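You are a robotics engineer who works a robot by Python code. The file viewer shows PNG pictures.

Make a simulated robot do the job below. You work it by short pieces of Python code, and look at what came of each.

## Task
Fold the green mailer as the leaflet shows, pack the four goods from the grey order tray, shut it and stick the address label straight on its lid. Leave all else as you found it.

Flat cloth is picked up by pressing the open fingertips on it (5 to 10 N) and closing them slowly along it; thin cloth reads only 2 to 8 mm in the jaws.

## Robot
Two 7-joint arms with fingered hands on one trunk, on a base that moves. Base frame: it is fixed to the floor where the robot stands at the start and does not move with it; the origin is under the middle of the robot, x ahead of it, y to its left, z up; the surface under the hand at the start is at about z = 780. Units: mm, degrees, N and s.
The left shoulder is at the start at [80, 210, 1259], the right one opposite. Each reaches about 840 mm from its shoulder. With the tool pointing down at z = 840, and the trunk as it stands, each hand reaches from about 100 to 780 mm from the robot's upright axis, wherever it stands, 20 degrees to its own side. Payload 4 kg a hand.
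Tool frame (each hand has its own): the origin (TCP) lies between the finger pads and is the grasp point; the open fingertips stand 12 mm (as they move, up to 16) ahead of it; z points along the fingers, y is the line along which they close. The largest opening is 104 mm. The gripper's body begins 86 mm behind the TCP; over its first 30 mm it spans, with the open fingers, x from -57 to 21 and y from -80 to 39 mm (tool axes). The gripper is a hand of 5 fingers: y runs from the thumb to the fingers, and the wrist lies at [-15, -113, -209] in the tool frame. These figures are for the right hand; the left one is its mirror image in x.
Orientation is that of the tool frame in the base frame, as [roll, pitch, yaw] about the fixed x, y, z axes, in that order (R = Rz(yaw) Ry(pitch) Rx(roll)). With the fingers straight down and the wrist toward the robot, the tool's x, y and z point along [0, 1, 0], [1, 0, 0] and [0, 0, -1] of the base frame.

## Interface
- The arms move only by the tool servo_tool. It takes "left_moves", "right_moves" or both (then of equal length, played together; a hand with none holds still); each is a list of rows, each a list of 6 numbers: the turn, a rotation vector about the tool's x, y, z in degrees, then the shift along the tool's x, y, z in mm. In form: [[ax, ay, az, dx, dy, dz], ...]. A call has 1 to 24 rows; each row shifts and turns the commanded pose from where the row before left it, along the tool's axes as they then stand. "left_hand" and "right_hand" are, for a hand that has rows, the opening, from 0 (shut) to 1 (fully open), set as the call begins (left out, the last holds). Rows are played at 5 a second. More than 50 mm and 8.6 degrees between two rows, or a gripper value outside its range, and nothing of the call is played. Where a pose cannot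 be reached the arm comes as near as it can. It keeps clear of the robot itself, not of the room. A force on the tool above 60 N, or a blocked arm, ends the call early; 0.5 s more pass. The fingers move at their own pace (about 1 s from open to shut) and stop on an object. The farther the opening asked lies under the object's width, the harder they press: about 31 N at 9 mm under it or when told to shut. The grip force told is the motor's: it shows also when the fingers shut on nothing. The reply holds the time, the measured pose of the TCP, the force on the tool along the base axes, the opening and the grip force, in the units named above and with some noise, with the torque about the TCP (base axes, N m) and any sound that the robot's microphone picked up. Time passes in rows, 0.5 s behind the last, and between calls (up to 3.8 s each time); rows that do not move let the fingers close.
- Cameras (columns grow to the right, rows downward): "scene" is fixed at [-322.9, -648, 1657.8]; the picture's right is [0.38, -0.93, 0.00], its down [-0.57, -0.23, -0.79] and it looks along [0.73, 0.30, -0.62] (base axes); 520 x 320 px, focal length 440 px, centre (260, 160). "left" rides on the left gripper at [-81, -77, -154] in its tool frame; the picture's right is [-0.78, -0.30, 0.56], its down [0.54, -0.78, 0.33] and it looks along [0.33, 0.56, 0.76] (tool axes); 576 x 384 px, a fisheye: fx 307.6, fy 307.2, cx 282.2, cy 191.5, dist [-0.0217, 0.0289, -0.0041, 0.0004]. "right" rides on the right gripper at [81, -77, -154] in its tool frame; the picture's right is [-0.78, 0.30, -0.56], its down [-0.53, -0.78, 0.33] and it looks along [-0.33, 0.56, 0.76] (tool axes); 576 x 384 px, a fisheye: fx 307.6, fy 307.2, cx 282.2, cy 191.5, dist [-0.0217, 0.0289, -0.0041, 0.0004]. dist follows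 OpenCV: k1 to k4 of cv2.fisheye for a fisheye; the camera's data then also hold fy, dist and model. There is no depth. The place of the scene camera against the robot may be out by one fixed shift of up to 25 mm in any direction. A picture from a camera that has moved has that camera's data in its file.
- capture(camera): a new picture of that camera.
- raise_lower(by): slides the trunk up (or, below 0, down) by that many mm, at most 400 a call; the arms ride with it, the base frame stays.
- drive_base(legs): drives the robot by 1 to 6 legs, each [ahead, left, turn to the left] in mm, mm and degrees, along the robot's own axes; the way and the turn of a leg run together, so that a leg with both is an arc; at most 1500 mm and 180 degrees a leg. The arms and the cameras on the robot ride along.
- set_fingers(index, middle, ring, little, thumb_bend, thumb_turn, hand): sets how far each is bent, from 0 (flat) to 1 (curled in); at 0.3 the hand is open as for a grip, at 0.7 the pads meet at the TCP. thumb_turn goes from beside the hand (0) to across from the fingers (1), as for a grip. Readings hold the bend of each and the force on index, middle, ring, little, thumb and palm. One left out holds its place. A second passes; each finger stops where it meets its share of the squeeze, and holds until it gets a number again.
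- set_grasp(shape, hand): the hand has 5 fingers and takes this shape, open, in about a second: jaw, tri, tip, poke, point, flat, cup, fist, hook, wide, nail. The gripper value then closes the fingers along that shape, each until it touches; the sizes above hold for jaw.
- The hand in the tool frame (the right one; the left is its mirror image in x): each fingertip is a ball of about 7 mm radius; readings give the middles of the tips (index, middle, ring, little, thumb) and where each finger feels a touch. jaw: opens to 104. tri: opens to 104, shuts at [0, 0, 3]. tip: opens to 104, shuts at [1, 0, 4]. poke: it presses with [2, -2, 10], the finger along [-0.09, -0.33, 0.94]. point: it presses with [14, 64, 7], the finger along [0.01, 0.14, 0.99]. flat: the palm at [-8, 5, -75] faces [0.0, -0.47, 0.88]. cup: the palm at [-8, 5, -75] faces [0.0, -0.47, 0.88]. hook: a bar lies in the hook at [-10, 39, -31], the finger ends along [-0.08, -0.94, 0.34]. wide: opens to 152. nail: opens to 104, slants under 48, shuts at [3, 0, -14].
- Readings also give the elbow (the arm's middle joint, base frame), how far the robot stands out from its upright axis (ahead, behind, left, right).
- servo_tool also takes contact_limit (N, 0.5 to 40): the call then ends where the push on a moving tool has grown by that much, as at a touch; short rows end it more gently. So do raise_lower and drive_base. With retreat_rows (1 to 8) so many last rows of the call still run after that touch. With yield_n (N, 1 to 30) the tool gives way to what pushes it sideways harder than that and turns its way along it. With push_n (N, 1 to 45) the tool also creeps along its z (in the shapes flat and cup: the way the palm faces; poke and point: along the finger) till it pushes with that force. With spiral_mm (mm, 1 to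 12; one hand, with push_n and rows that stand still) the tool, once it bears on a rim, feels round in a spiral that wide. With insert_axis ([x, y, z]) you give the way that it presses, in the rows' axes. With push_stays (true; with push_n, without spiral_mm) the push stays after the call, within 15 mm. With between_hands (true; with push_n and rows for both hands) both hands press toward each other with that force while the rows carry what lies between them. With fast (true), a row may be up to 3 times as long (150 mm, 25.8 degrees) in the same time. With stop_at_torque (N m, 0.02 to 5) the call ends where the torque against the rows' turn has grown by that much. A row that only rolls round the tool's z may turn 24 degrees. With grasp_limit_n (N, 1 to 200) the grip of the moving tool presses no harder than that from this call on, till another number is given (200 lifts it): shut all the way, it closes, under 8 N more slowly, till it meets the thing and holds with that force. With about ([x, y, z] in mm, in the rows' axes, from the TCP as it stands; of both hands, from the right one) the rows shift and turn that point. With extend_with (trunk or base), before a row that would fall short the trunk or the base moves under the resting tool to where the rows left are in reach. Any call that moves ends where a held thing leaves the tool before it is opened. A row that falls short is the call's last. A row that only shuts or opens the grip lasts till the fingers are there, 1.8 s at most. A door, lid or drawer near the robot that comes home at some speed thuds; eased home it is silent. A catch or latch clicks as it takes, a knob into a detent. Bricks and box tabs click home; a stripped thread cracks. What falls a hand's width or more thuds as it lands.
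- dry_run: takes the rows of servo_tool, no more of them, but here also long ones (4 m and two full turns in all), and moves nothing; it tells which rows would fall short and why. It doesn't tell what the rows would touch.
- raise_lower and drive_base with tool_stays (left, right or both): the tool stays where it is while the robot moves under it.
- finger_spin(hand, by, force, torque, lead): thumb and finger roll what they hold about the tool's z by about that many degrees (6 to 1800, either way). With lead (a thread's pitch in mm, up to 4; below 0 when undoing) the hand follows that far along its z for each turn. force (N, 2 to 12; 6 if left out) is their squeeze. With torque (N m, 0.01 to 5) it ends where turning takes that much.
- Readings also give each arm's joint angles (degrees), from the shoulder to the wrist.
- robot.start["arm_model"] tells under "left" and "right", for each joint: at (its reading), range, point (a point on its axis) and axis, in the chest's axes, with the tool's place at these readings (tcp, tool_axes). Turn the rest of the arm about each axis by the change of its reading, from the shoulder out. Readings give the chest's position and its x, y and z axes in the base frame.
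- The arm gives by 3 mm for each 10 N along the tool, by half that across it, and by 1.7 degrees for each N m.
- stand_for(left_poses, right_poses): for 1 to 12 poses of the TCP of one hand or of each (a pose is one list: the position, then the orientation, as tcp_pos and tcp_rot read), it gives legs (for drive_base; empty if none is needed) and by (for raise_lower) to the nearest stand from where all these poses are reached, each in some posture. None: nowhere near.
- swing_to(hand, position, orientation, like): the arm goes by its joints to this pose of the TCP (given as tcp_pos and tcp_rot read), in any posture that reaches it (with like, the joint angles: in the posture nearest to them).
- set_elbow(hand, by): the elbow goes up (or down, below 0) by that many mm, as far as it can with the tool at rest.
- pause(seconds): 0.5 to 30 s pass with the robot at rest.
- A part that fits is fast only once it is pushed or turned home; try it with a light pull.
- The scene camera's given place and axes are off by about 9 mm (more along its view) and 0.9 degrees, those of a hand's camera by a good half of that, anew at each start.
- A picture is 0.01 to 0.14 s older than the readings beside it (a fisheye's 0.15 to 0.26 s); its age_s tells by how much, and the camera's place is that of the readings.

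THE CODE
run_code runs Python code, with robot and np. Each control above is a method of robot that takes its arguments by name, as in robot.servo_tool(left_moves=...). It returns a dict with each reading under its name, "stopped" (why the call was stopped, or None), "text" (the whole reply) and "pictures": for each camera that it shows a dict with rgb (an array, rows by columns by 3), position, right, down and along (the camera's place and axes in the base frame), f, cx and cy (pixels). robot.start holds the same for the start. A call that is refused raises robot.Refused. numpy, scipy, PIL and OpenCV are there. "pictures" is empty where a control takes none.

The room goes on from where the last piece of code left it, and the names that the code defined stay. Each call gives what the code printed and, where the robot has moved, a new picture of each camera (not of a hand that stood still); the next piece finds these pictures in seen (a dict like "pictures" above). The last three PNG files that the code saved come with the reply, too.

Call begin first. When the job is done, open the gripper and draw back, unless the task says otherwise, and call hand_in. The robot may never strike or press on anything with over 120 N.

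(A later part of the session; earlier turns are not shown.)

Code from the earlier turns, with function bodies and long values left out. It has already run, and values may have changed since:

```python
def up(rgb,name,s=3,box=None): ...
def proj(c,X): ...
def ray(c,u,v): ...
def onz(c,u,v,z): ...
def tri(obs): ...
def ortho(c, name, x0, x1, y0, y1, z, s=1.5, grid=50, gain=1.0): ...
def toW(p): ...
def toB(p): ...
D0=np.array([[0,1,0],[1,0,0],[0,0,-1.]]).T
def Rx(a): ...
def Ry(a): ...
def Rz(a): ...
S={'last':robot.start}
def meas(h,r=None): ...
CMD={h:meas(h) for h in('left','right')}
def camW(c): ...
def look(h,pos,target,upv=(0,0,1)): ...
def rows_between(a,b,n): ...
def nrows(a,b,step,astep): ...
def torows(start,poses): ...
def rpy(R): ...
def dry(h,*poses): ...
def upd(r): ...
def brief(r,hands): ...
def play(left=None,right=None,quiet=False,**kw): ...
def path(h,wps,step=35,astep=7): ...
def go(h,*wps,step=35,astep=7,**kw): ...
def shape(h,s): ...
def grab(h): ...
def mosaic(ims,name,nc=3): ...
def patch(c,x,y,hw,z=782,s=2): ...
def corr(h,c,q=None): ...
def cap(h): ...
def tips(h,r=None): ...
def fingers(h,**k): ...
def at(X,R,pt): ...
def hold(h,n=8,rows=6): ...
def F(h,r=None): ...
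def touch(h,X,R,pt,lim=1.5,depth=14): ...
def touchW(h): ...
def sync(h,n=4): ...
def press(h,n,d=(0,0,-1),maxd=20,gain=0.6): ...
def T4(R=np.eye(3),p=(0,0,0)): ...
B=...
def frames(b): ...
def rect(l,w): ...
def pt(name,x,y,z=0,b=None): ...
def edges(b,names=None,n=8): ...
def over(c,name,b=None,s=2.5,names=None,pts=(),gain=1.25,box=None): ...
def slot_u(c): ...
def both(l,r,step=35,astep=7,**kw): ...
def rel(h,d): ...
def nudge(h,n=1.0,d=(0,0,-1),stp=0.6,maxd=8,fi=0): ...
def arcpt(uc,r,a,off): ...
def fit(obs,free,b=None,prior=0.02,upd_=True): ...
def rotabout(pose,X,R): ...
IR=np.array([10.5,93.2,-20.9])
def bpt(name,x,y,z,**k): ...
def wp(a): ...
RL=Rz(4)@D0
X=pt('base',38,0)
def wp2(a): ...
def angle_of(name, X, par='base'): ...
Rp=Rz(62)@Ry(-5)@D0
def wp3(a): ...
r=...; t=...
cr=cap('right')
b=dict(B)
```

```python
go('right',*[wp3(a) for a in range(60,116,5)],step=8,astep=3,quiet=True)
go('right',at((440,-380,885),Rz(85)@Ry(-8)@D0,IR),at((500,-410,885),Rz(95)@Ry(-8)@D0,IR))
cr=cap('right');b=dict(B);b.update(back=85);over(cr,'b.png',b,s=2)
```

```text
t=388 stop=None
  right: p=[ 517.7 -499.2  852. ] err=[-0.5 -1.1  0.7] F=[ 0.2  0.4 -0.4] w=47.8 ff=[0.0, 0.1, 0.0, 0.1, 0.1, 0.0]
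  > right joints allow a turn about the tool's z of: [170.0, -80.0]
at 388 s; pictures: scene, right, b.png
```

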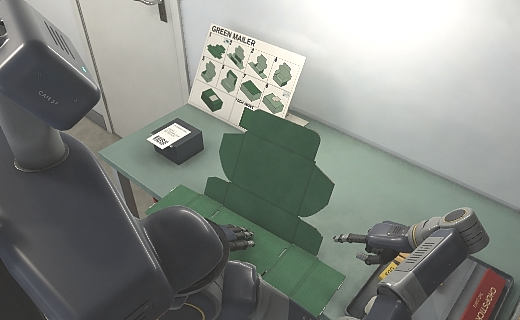

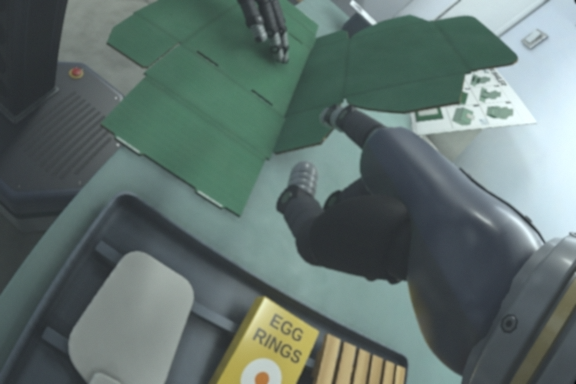

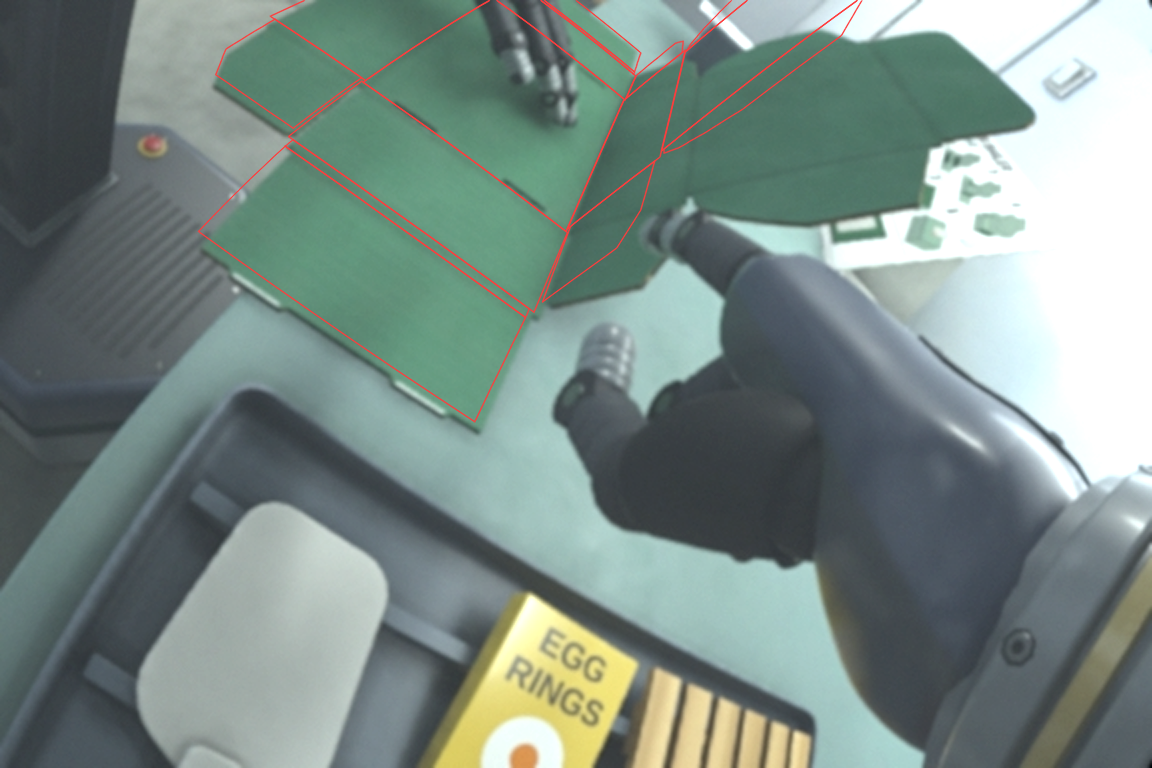

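```python
b=fit([(cr,'ebr',72,3,276,152),(cr,'ebr',72,57,323,143),(cr,'wr',65,119,460,103),(cr,'ir',73,71,240,215),(cr,'base',56,-111.5,272,104),(cr,'base',-56,-111.5,197,51),(cr,'lid',149,-106.5,470,72)],['u','v','yaw','back','lid','wr'])
go('right',at((575,-400,860),Rz(100)@Ry(-14)@D0,IR),wp2(52),step=15,quiet=True)
for seq in (range(55,101,5),(105,110,114),(118,)):
    r=go('right',*[wp2(a) for a in seq],step=8,astep=3,quiet=True)
    r=upd(robot.pause(seconds=0.6));t=touchW('right')
    print(r['right_finger forces'],t,angle_of('back',t[0]) if t and t[0] else None,F('left'),r['left_finger forces'])
go('right',*[wp2(a) for a in range(115,64,-5)],step=8,astep=3)
cr=cap('right');b=dict(B);b.update(back=88);over(cr,'b.png',b,s=2)
```

```text
{'u': 408.1, 'v': -182.2, 'yaw': 5.1, 'back': 61.6, 'lid': 0.8, 'wr': 3.4} res [-2.  1. -0.  0.  0. -0.  1. -0.  0. -0.  0. -1.  1. -0.]
[0.0, 0.1, 0.0, 0.0, 0.0, 0.1] None None [ 0.1 -0.5 10.5] [0.0, 4.5, 6.1, 0.1, 0.0, 0.1]
[0.0, 0.1, 0.1, 0.0, 0.0, 0.0] None None [ 0.9 -0.5 11.3] [0.0, 6.8, 4.6, 0.0, 0.0, 0.1]
[0.1, 0.1, 0.0, 0.0, 0.1, 0.0] None None [ 0.8  0.6 11. ] [0.0, 6.6, 4.6, 0.0, 0.1, 0.0]
t=401 stop=None
  right: p=[ 567.9 -485.   834.7] err=[  -1.9 -134.9    8.3] F=[-0.2  0.2  0.6] w=47.8 ff=[0.0, 0.0, 0.0, 0.1, 0.1, 0.0]
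  > right joints allow a turn about the tool's z of: [260.0, -10.0]
at 401 s; pictures: scene, right, b.png
```

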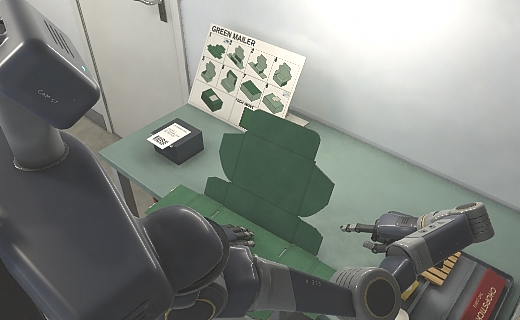

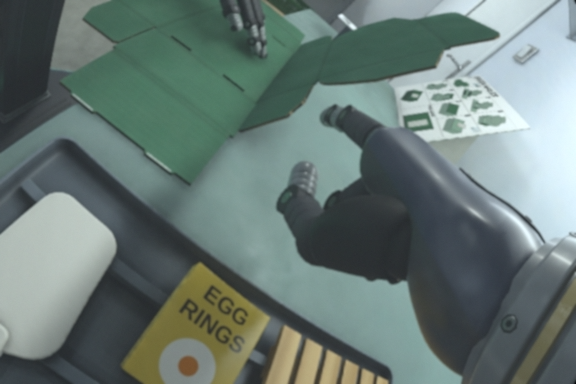

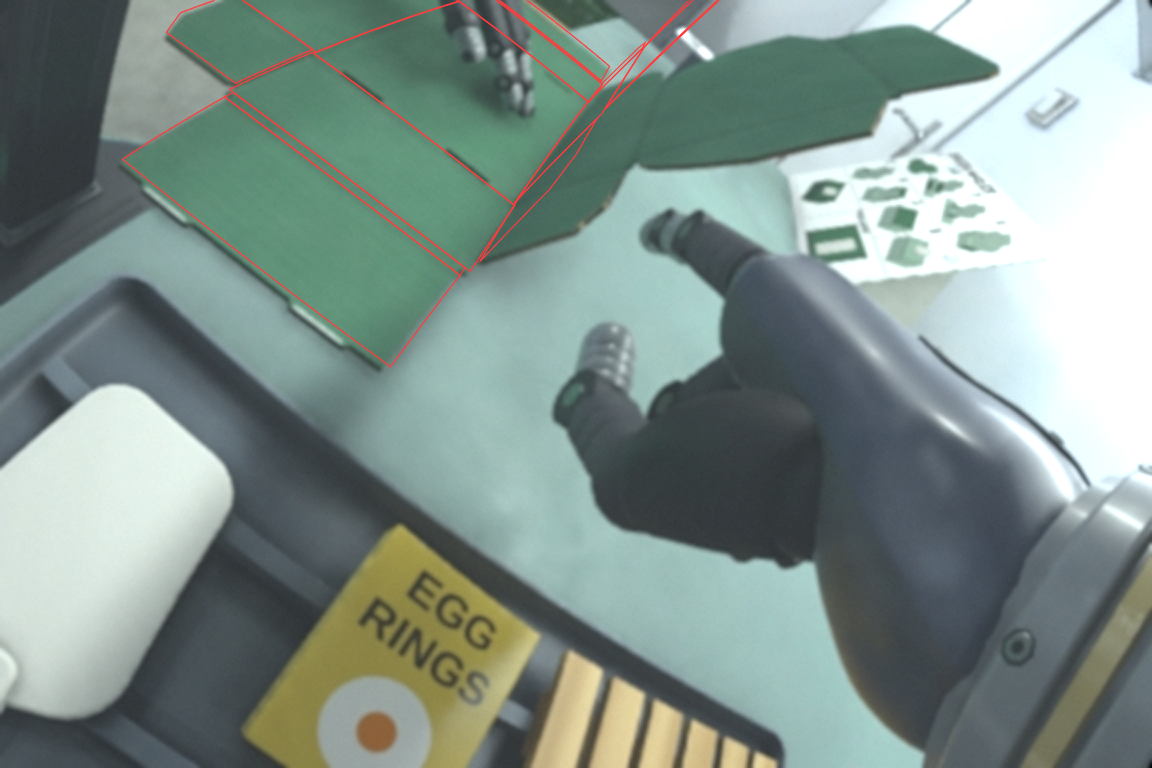

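```python
class Off(Exception): pass
def play(left=None,right=None,quiet=False,tol=12,**kw):
    n=max(len(left or []),len(right or []));hands=[h for h,x in(('left',left),('right',right)) if x]
    L={'left':left,'right':right}
    for h in hands: L[h]=list(L[h])+[L[h][-1]]*(n-len(L[h]))
    nch=int(np.ceil(n/24));sz=int(np.ceil(n/nch))
    for i in range(0,n,sz):
        a={h+'_moves':torows(CMD[h],L[h][i:i+sz]) for h in hands}
        r=upd(robot.servo_tool(**a,**kw))
        for h in hands: CMD[h]=L[h][i:i+sz][-1]
        if r['stopped']: break
        soft='push_n' in kw or 'yield_n' in kw
        bad=[h for h in hands if 'reach' in r['text'] or 'short' in r['text'] or (not soft and np.linalg.norm(meas(h)[0]-CMD[h][0])>tol)]
        if bad:
            brief(r,hands)
            for h in hands: CMD[h]=meas(h,r)
            raise Off('pose mismatch')
    if not quiet or r['stopped']: brief(r,hands)
    if r['stopped'] or 'push_n' in kw or 'yield_n' in kw:
        for h in hands: CMD[h]=meas(h,r)
    if r['stopped'] and not('contact_limit' in kw or 'stop_at_torque' in kw or 'left the tool' in r['stopped']): raise Off(r['stopped'])
    return r
print(sync('right'),S['last']['right_joint angles'],S['last']['trunk travel left (down, up)'],S['last']['robot x, y, heading'])
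dry('right',at((575,-400,860),Rz(100)@Ry(-14)@D0,IR),wp2(52))
```

```text
[  -2.  -135.     8.1] [34.0, 68.5, -50.1, 23.4, 91.6, -105.2, -111.7] [-526.0, 314.0] [-47.9, -182.2, -19.7]
right hand would fall short: row 1 (row 1: joint 4 at its end (1 is at the shoulder); short by 16.0 mm and 1.0 degrees; another posture of the arm reaches the last pose; with extend_with the robot looks for a place from which the rows are in reach)
right fingertips at the last pose, as now bent (base frame): [[441.0, -437.0, 856.0], [448.0, -545.0, 866.0], [462.0, -551.0, 871.0], [474.0, -553.0, 875.0], [426.0, -497.0, 845.0]]
at 403 s; pictures: scene
```

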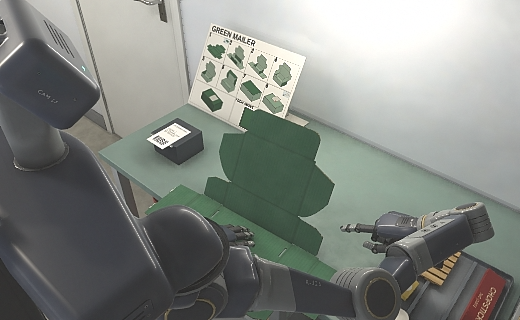

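```python
go('right',at((572,-345,852),Rz(100)@Ry(-14)@D0,IR),wp2(56),step=12)
for seq in (range(60,101,5),(105,110,114),(119,)):
    r=go('right',*[wp2(a) for a in seq],step=8,astep=3,quiet=True)
    r=upd(robot.pause(seconds=0.6));t=touchW('right')
    print(r['right_finger forces'],t,angle_of('back',t[0]) if t and t[0] else None,F('left'),r['left_finger forces'])
go('right',*[wp2(a) for a in range(115,64,-5)],step=8,astep=3)
cr=cap('right');b=dict(B);b.update(back=88);over(cr,'b.png',b,s=2)
```

```text
t=407 stop=None
  right: p=[ 583.7 -347.9  816.8] err=[ 0.9  1.  -0.8] F=[ 0.7 -0.1  0. ] w=47.8 ff=[0.0, 0.0, 0.0, 0.0, 0.1, 0.0]
  > right joints allow a turn about the tool's z of: [240.0, -20.0]
[1.2, 0.0, 0.0, 0.1, 0.0, 0.0] [[469.9, -198.9, 862.5], None, None, None, None] (101.2, 82.1, -22.1) [-0.6  0.2 10.1] [0.1, 3.1, 7.0, 0.1, 0.1, 0.0]
[0.8, 0.0, 0.1, 0.0, 0.0, 0.0] [[462.9, -194.6, 862.8], None, None, None, None] (105.6, 83.9, -17.2) [-0.4 -0.6 11.2] [0.0, 5.8, 5.5, 0.1, 0.1, 0.0]
[1.4, 0.0, 0.0, 0.1, 0.0, 0.0] [[447.1, -193.4, 863.1], None, None, None, None] (115.2, 89.6, -14.6) [ 0.1 -0.4 10.7] [0.1, 5.8, 5.5, 0.0, 0.0, 0.0]
t=419 stop=None
  right: p=[ 570.9 -350.3  825.8] err=[ 1.1 -0.3 -0.6] F=[-1.1 -0.2 -0.1] w=47.1 ff=[0.1, 0.0, 0.0, 0.1, 0.1, 0.0]
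  > right joints allow a turn about the tool's z of: [250.0, -30.0]
at 419 s; pictures: scene, right, b.png
```

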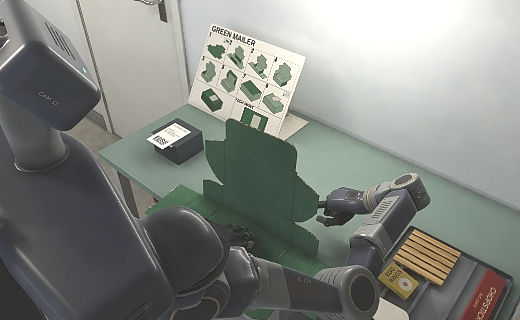

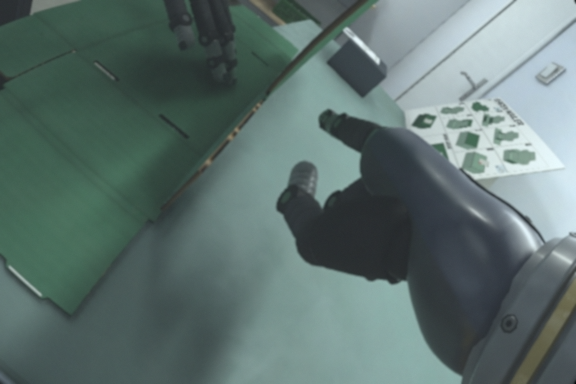

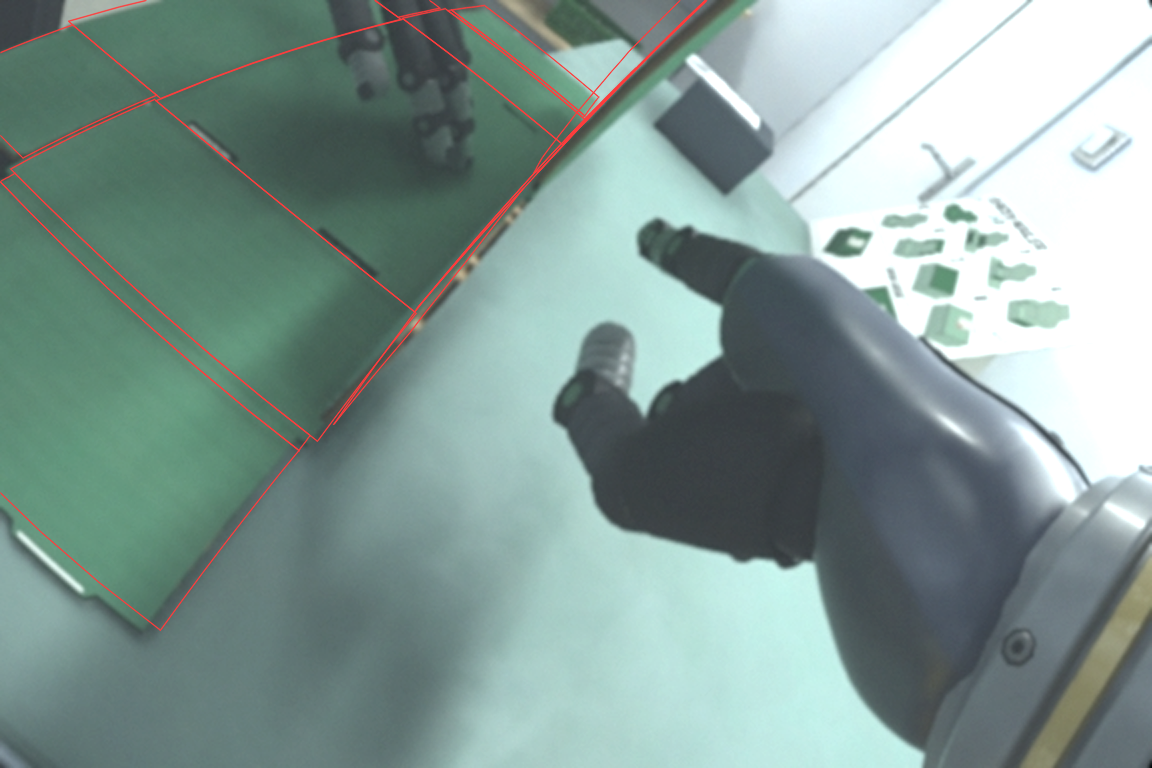

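```python
b=fit([(cr,'ebr',72,3,163,208),(cr,'ebr',72,57,208,163),(cr,'wr',0,2,268,93),(cr,'ir',73,71,73,316),(cr,'base',56,-111.5,188,137),(cr,'base',-56,-111.5,95,61),(cr,'sr',76,77,152,221)],['u','v','yaw','back'])
go('right',at((545,-385,885),Rz(90)@Ry(-8)@D0,IR),at((430,-400,900),Rz(70)@D0,IR),((310,-400,900),Rz(10)@D0))
shape('right','nail');go('right',((300,-380,900),D0),right_hand=0.45,quiet=True)
r=fingers('right',index=1,middle=1,ring=1,little=1);print(r['right_fingertips'])
go('left',rel('left',(-5,0,40)),((320,-130,860),Rz(-20)@D0),quiet=True)
shape('left','jaw')
RL=Rz(-86)@D0
X=pt('base',6,45)
go('left',((370,-130,860),Rz(-70)@D0),(X+[0,0,40],RL),left_hand=0.7)
print(sync('left'),sync('right'))
cr=cap('right');over(cr,'b.png',s=2)
```

```text
{'u': 406.6, 'v': -183.1, 'yaw': 4.8, 'back': 85.3} res [-0.  3. -4.  5.  4. -7. -0.  0.  1. -1. -0. -2.  3. -2.]
t=423 stop=None
  right: p=[ 323.1 -412.9  896.1] err=[ 13.1 -12.9  -3.9] F=[ 0.2  0.3 -0.5] w=47.1 ff=[0.1, 0.0, 0.0, 0.0, 0.0, 0.0]
  > right hand out of reach, approached as far as the arm can: row 17 (row 17: the arm would meet the robot's body; short by 4.0 mm and 2.0 degrees)
  > right joints allow a turn about the tool's z of: [0.0, -240.0]
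Traceback (most recent call last):
  File "code54", line 3, in <module>
    go('right',at((545,-385,885),Rz(90)@Ry(-8)@D0,IR),at((430,-400,900),Rz(70)@D0,IR),((310,-400,900),Rz(10)@D0))
    ~~^^^^^^^^^^^^^^^^^^^^^^^^^^^^^^^^^^^^^^^^^^^^^^^^^^^^^^^^^^^^^^^^^^^^^^^^^^^^^^^^^^^^^^^^^^^^^^^^^^^^^^^^^^^
  File "code4", line 38, in go
    return play(**{h:path(h,wps,step,astep)},**kw)
  File "code52", line 18, in play
    raise Off('pose mismatch')
Off: pose mismatch
at 423 s; pictures: scene, right
```

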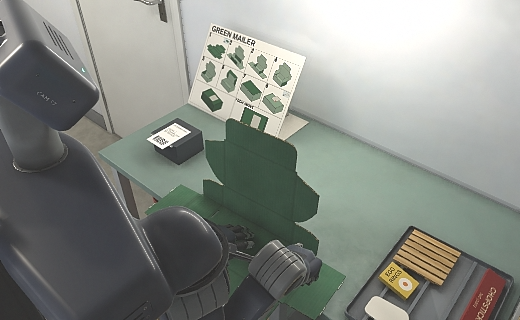

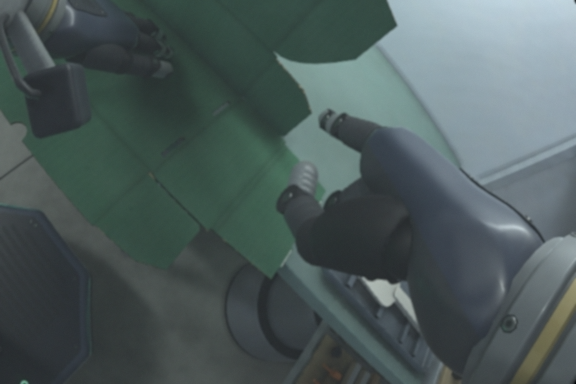

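```python
go('left',rel('left',(-5,0,40)),((335,-130,860),Rz(-20)@D0))
r=upd(robot.drive_base(legs=[[-110,0,0]],tool_stays='both'));print(r['stopped'],r['robot x, y, heading'],r['right_joint angles'],toW(r['right_elbow']),r['left_joint angles'],toW(r['left_elbow']))
print(sync('left'),sync('right'))
```

```text
t=425 stop=None
  left: p=[ 335.6 -131.6  860. ] err=[ 0.6 -1.6  0. ] F=[ 0.8 -1.   0.2] w=39.4 ff=[0.0, 0.1, 0.0, 0.1, 0.0, 0.0]
  > left joints allow a turn about the tool's z of: [250.0, -30.0]
None [-152.3, -145.3, -19.7] [68.2, 32.9, -63.4, 124.0, 39.4, -95.2, 1.7] [  24.3 -550.1  893.1] [-10.1, 14.8, -13.1, 117.4, 1.1, -95.4, 4.7] [ 45.8  15.6 855.1]
[-0.7 -1.8 -1.2] [-0.8  0.2 -1.1]
at 432 s; pictures: scene, left
```

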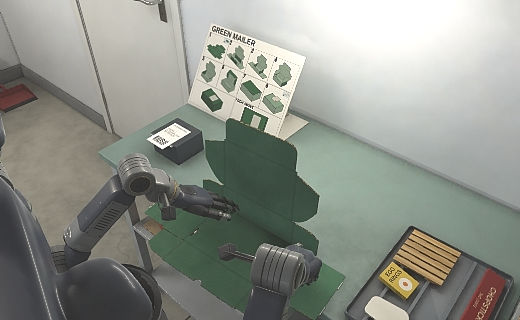

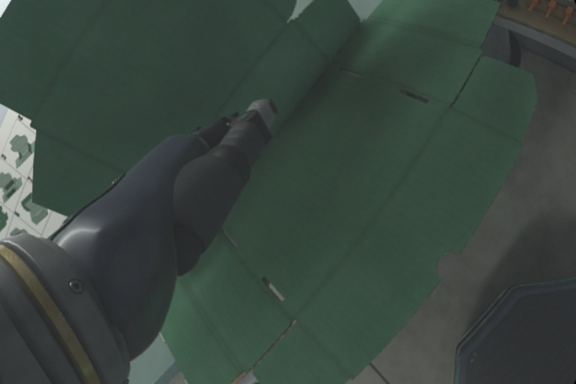

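```python
shape('right','nail');go('right',((290,-370,890),Rz(5)@D0),right_hand=0.45,quiet=True)
r=fingers('right',index=1,middle=1,ring=1,little=1);print(r['right_fingertips']);TH_R=np.array(r['right_fingertips'][4])
shape('left','jaw')
RL=Rz(-85)@D0
X=pt('base',8,40)
go('left',((380,-130,860),Rz(-70)@D0),(X+[0,0,25],RL),left_hand=0.8)
go('left',(X+[0,0,5],RL),step=2,contact_limit=3);press('left',10);print(touchW('left'))
def wf(a,b_=-70,r_=64):
    return at(bpt('front',r_,-b_,-9,front=a),Rz(B['yaw']+8)@Ry(-15+15*np.clip(a/90,0,1))@D0,TH_R)
st=at(pt('front',105,70,-14),Rz(B['yaw']+8)@Ry(-15)@D0,TH_R)
dry('right',(st[0]+[0,0,60],st[1]),st,*[wf(a) for a in (-4,20,45,70,90,120)])
cr=cap('right');over(cr,'b.png',s=2)
```

```text
[[4.9, -5.9, -34.9], [-9.6, -6.4, -56.8], [-24.1, -8.5, -62.1], [-36.2, -9.2, -66.9], [-0.4, -25.2, -14.1]]
t=439 stop=None
  left: p=[ 411.5 -142.8  808.2] err=[ 0.3 -0.3  1.2] F=[-0.2 -1.3 -1.3] w=83.8 ff=[0.1, 0.1, 0.1, 0.1, 0.0, 0.0]
  > left joints allow a turn about the tool's z of: [120.0, -240.0]
t=441 stop=stopped in row 9 (left hand): the force on the tool changed by as much as was asked; the commanded pose now lies on the row's line, as far along as the tool got
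  left: p=[ 411.5 -141.9  795. ] err=[0.3 0.7 8. ] F=[-0.3  0.1  0.4] w=83.3 ff=[0.1, 0.2, 0.0, 0.0, 0.1, 0.0]
  > left joints allow a turn about the tool's z of: [120.0, -240.0]
  > stopped in row 9 (left hand): the force on the tool changed by as much as was asked; the commanded pose now lies on the row's line, as far along as the tool got
press left 4.9 [ 0.1 -1.5 10.5] [0.0, 3.1, 0.0, 0.1, 6.5, 0.0]
[None, [423.0, -187.7, 782.8], None, None, [402.8, -95.9, 782.7]]
every row is in reach
right fingertips at the last pose, as now bent (base frame): [[278.0, -358.0, 888.0], [274.0, -374.0, 887.0], [271.0, -387.0, 892.0], [270.0, -399.0, 897.0], [258.0, -361.0, 844.0]]
at 448 s; pictures: scene, right, left, b.png
```

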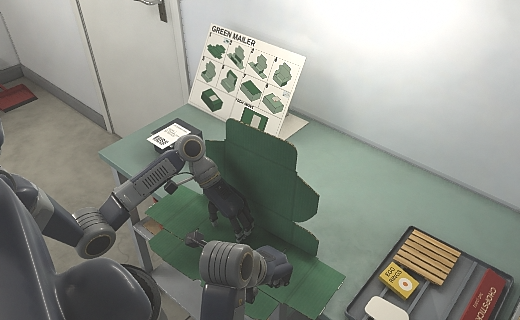

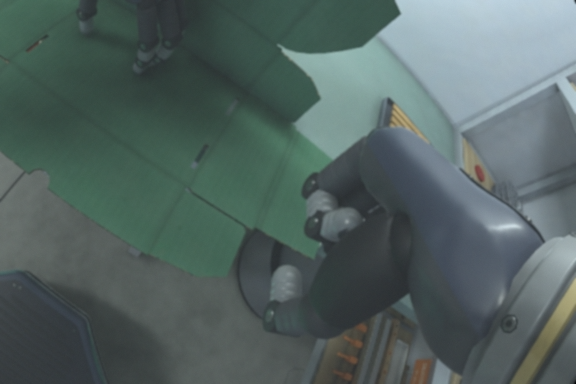

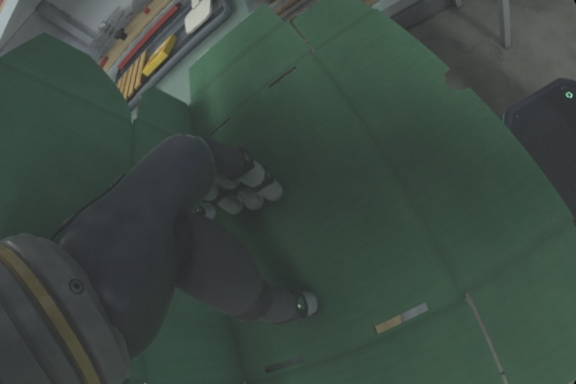

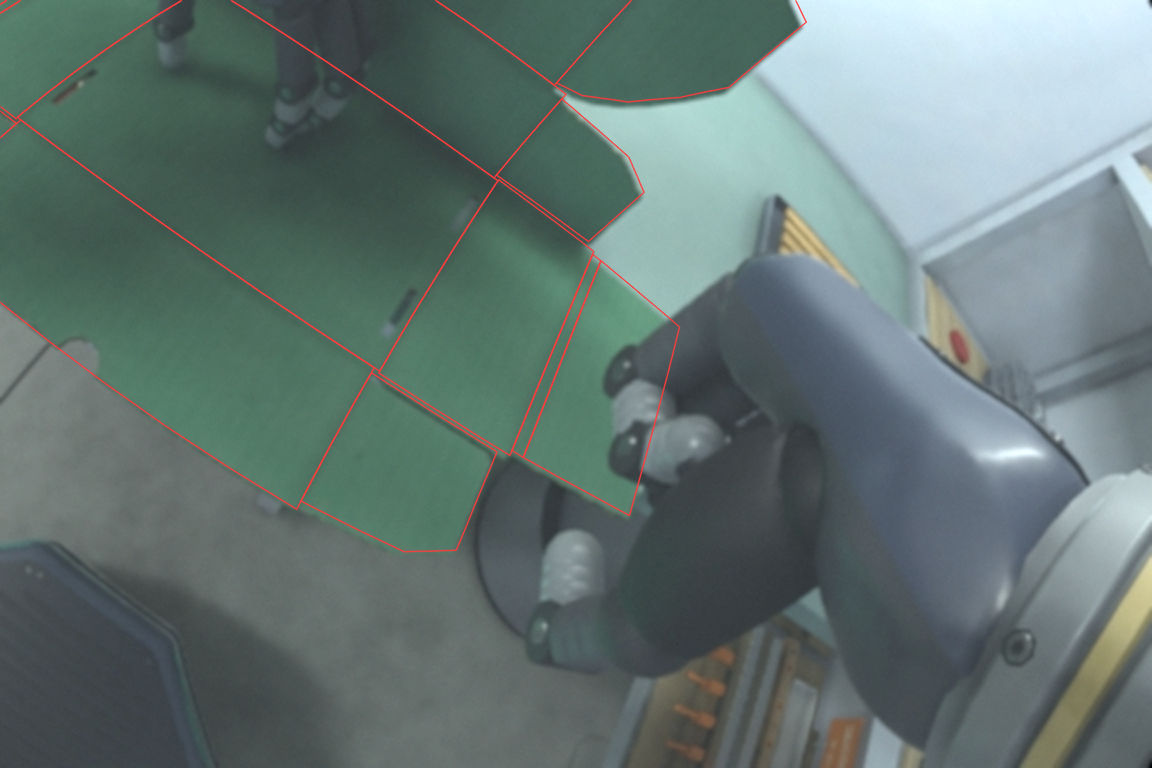

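```python
press('left',14)
go('right',(st[0]+[0,0,70],st[1]),st,step=20)
go('right',wf(-4),step=6)
for seq in (range(0,31,5),range(35,61,5),range(65,91,5),range(95,111,5)):
    r=go('right',*[wf(a) for a in seq],step=8,astep=3,quiet=True)
    r=upd(robot.pause(seconds=0.6));t=touchW('right')
    print(seq[-1],r['right_finger forces'],t,angle_of('front',t[4]) if t and t[4] else None,F('right'),F('left'),r['left_finger forces'])
cr=cap('right');b=dict(B);b.update(front=110);over(cr,'b.png',b,s=2);over(cap('left'),'a.png',b,s=2)
```

```text
press left 2.6 [-0.4 -0.6 13.7] [0.0, 7.7, 0.1, 0.1, 6.8, 0.1]
t=453 stop=None
  right: p=[ 259.9 -260.5  764.5] err=[0.5 0.9 3.6] F=[-0.2 -0.8  0.3] w=33.1 ff=[0.1, 0.0, 0.0, 0.0, 0.1, 0.0]
  > right joints allow a turn about the tool's z of: [190.0, -340.0]
t=455 stop=None
  right: p=[ 302.4 -256.9  762.5] err=[1.4 1.1 1. ] F=[-0.3 -0.  -0.4] w=33.1 ff=[0.0, 0.0, 0.0, 0.0, 0.0, 0.0]
  > right joints allow a turn about the tool's z of: [160.0, -340.0]
30 [0.0, 0.0, 0.0, 0.1, 5.1, 0.0] [None, None, None, None, [280.1, -262.0, 810.3]] (26.5, 63.4, 68.0) [ 0.6 -0.3 -6. ] [-1.4 -1.7 17.1] [0.8, 8.1, 0.1, 0.1, 8.4, 0.0]
60 [0.0, 0.1, 0.1, 0.0, 3.8, 0.0] [None, None, None, None, [301.2, -261.2, 834.2]] (55.7, 63.2, 69.0) [-1.9 -0.  -3.5] [ 0.4 -0.7 14.4] [0.0, 7.2, 0.1, 0.1, 6.7, 0.0]
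90 [0.0, 0.0, 0.2, 0.1, 3.3, 0.0] [None, None, None, None, [331.7, -257.1, 847.7]] (85.7, 65.9, 67.4) [-2.5 -0.  -2. ] [ 1.2 -1.2 14.5] [0.1, 7.3, 0.0, 0.1, 6.7, 0.0]
110 [0.0, 0.0, 0.1, 0.1, 3.4, 0.0] [None, None, None, None, [355.6, -259.2, 838.9]] (108.2, 59.9, 71.6) [-4.4 -1.7 -1. ] [ 2.1 -0.9 13.6] [0.1, 7.1, 0.1, 0.0, 6.7, 0.0]
at 463 s; pictures: scene, right, left, b.png, a.png
```

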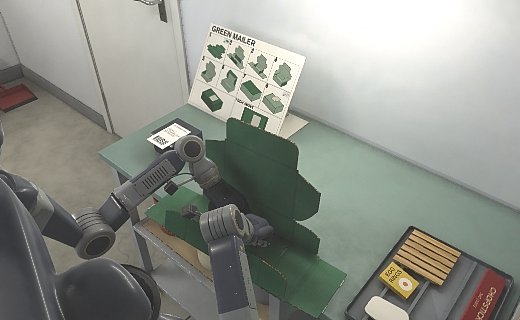

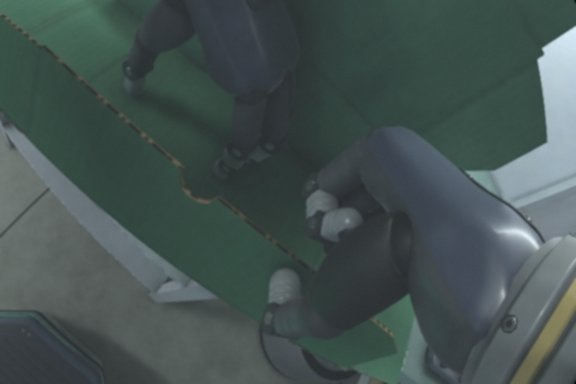

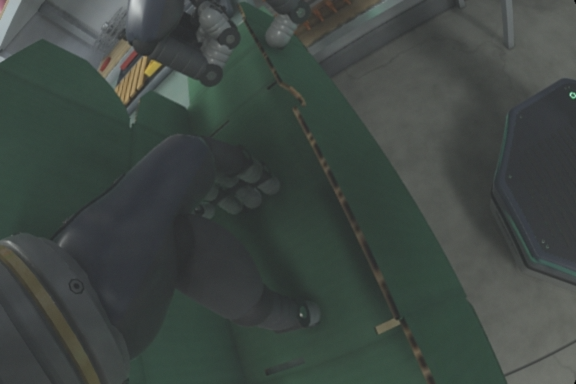

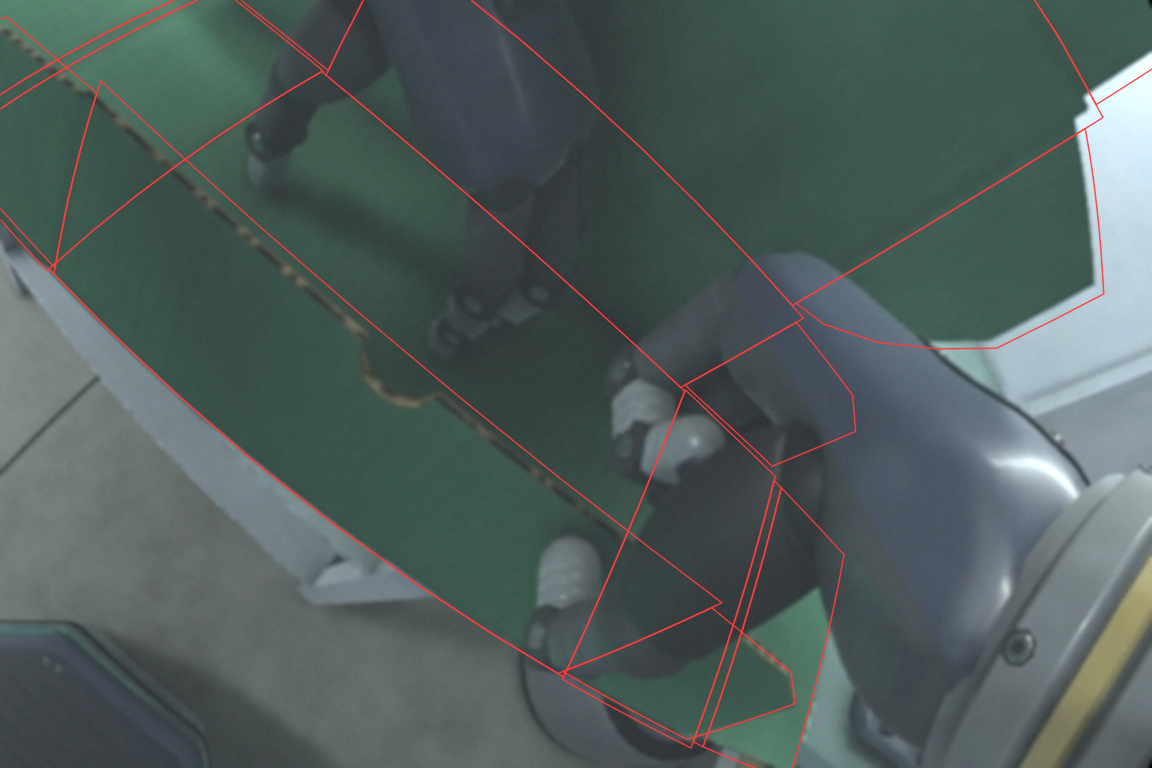

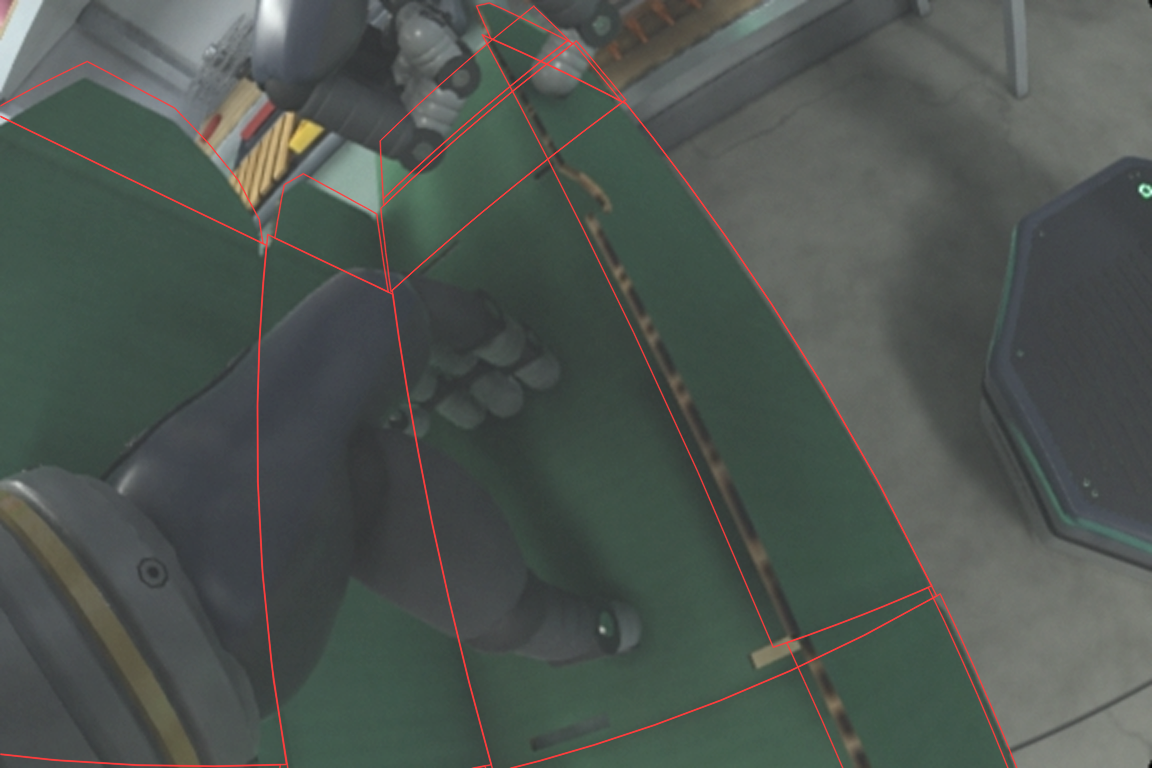

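```python
go('right',*[wf(a) for a in (114,118,122)],step=8,astep=3,quiet=True);upd(robot.pause(seconds=0.6));t=touchW('right');print(angle_of('front',t[4]),F('right'))
go('right',*[wf(a) for a in range(115,69,-5)],step=8,astep=3)
cr=cap('right');cl=cap('left');b=dict(B);b.update(front=90);over(cr,'b.png',b,s=2);over(cl,'a.png',b,s=2)
```

```text
(119.8, 62.5, 71.5) [-3.2 -0.5  0.4]
t=467 stop=None
  right: p=[ 334.6 -254.2  828.1] err=[2.8 1.4 1.6] F=[-0.4 -0.4  0. ] w=32.8 ff=[0.1, 0.0, 0.0, 0.0, 0.1, 0.0]
  > right joints allow a turn about the tool's z of: [50.0, -230.0]
at 467 s; pictures: scene, right, b.png, a.png
```

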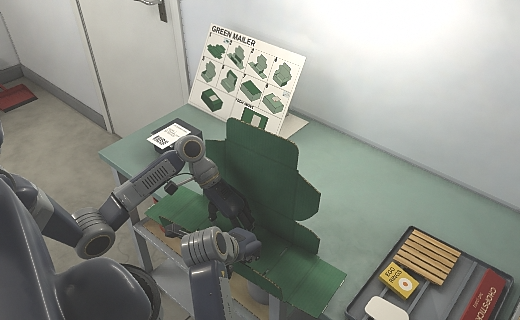

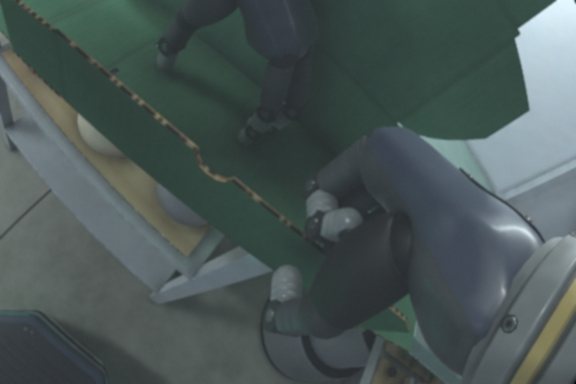

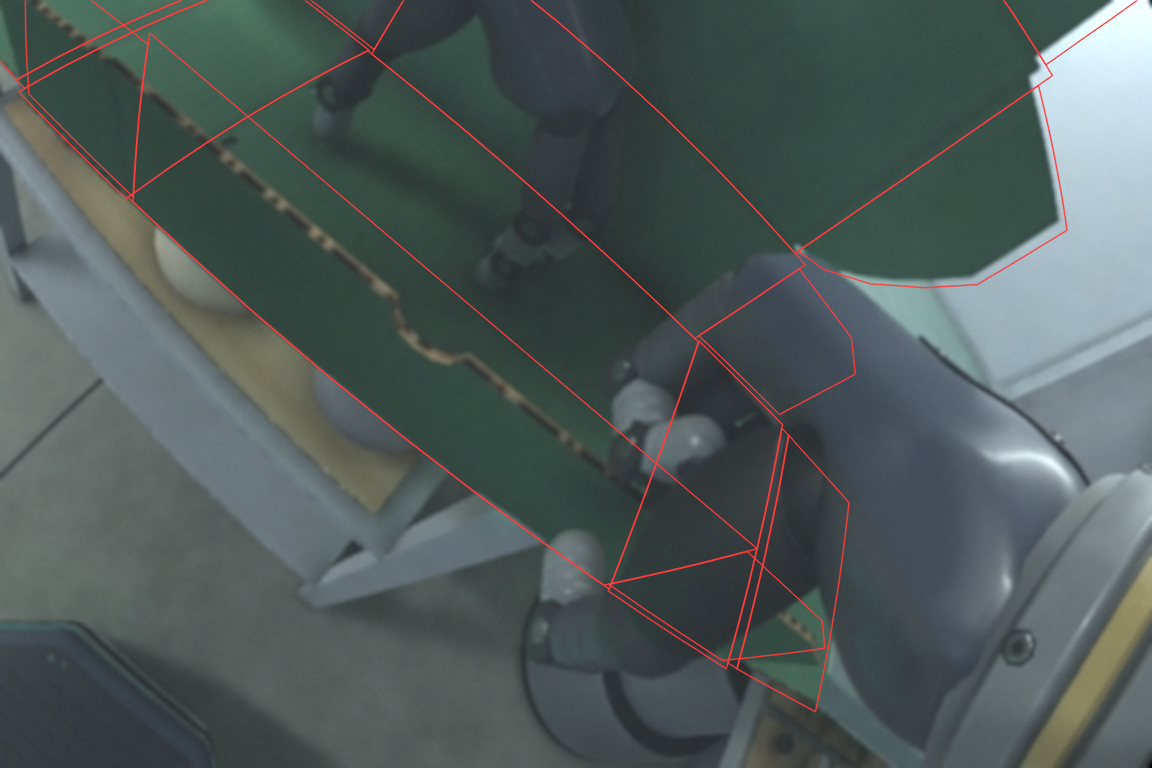

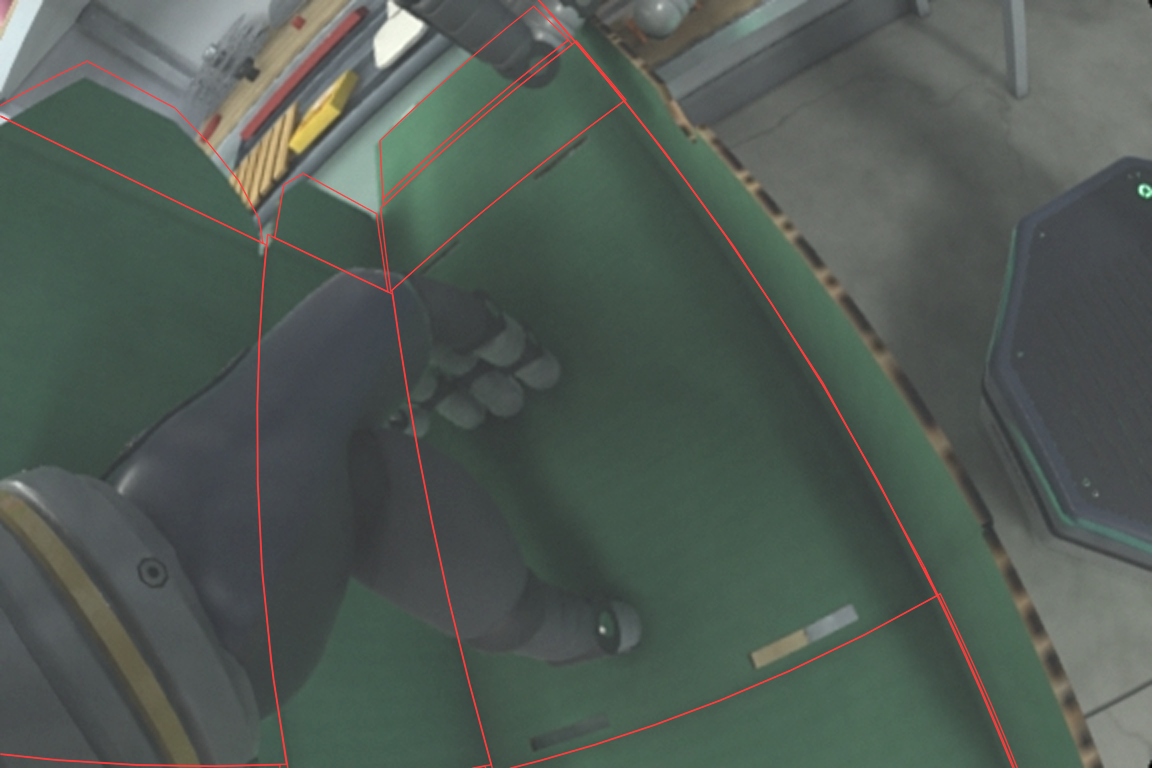

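```python
b=fit([(cl,'front',76,-114.5,493,262),(cl,'front',76,-11,355,68),(cr,'front',76,-11,196,147),(cr,'front',76,11,232,178)],['front'])
go('right',*[wf(a) for a in (80,90,100,110,118,123,128)],step=8,astep=3,quiet=True);upd(robot.pause(seconds=0.6));t=touchW('right');print(angle_of('front',t[4]),F('right'),t)
go('right',*[wf(a,r_=r_) for a,r_ in ((120,65),(110,67),(100,69),(90,71),(80,75),(72,85))],step=8,astep=3)
cr=cap('right');cl=cap('left');b=dict(B);b.update(front=90);over(cr,'b.png',b,s=2);over(cl,'a.png',b,s=2)
```

```text
{'front': 81.3} res [  3.  -0.  -7. -12.   2.   1.   2.  -1.]
(124.9, 63.8, 70.6) [-2.7 -0.6  1.3] [None, None, None, None, [373.2, -256.7, 834.3]]
t=473 stop=None
  right: p=[ 328.  -254.9  848.7] err=[0.7 1.1 1.4] F=[-0.6  0.3  0. ] w=33.0 ff=[0.0, 0.0, 0.0, 0.1, 0.1, 0.0]
  > right joints allow a turn about the tool's z of: [40.0, -230.0]
at 473 s; pictures: scene, right, b.png, a.png
```

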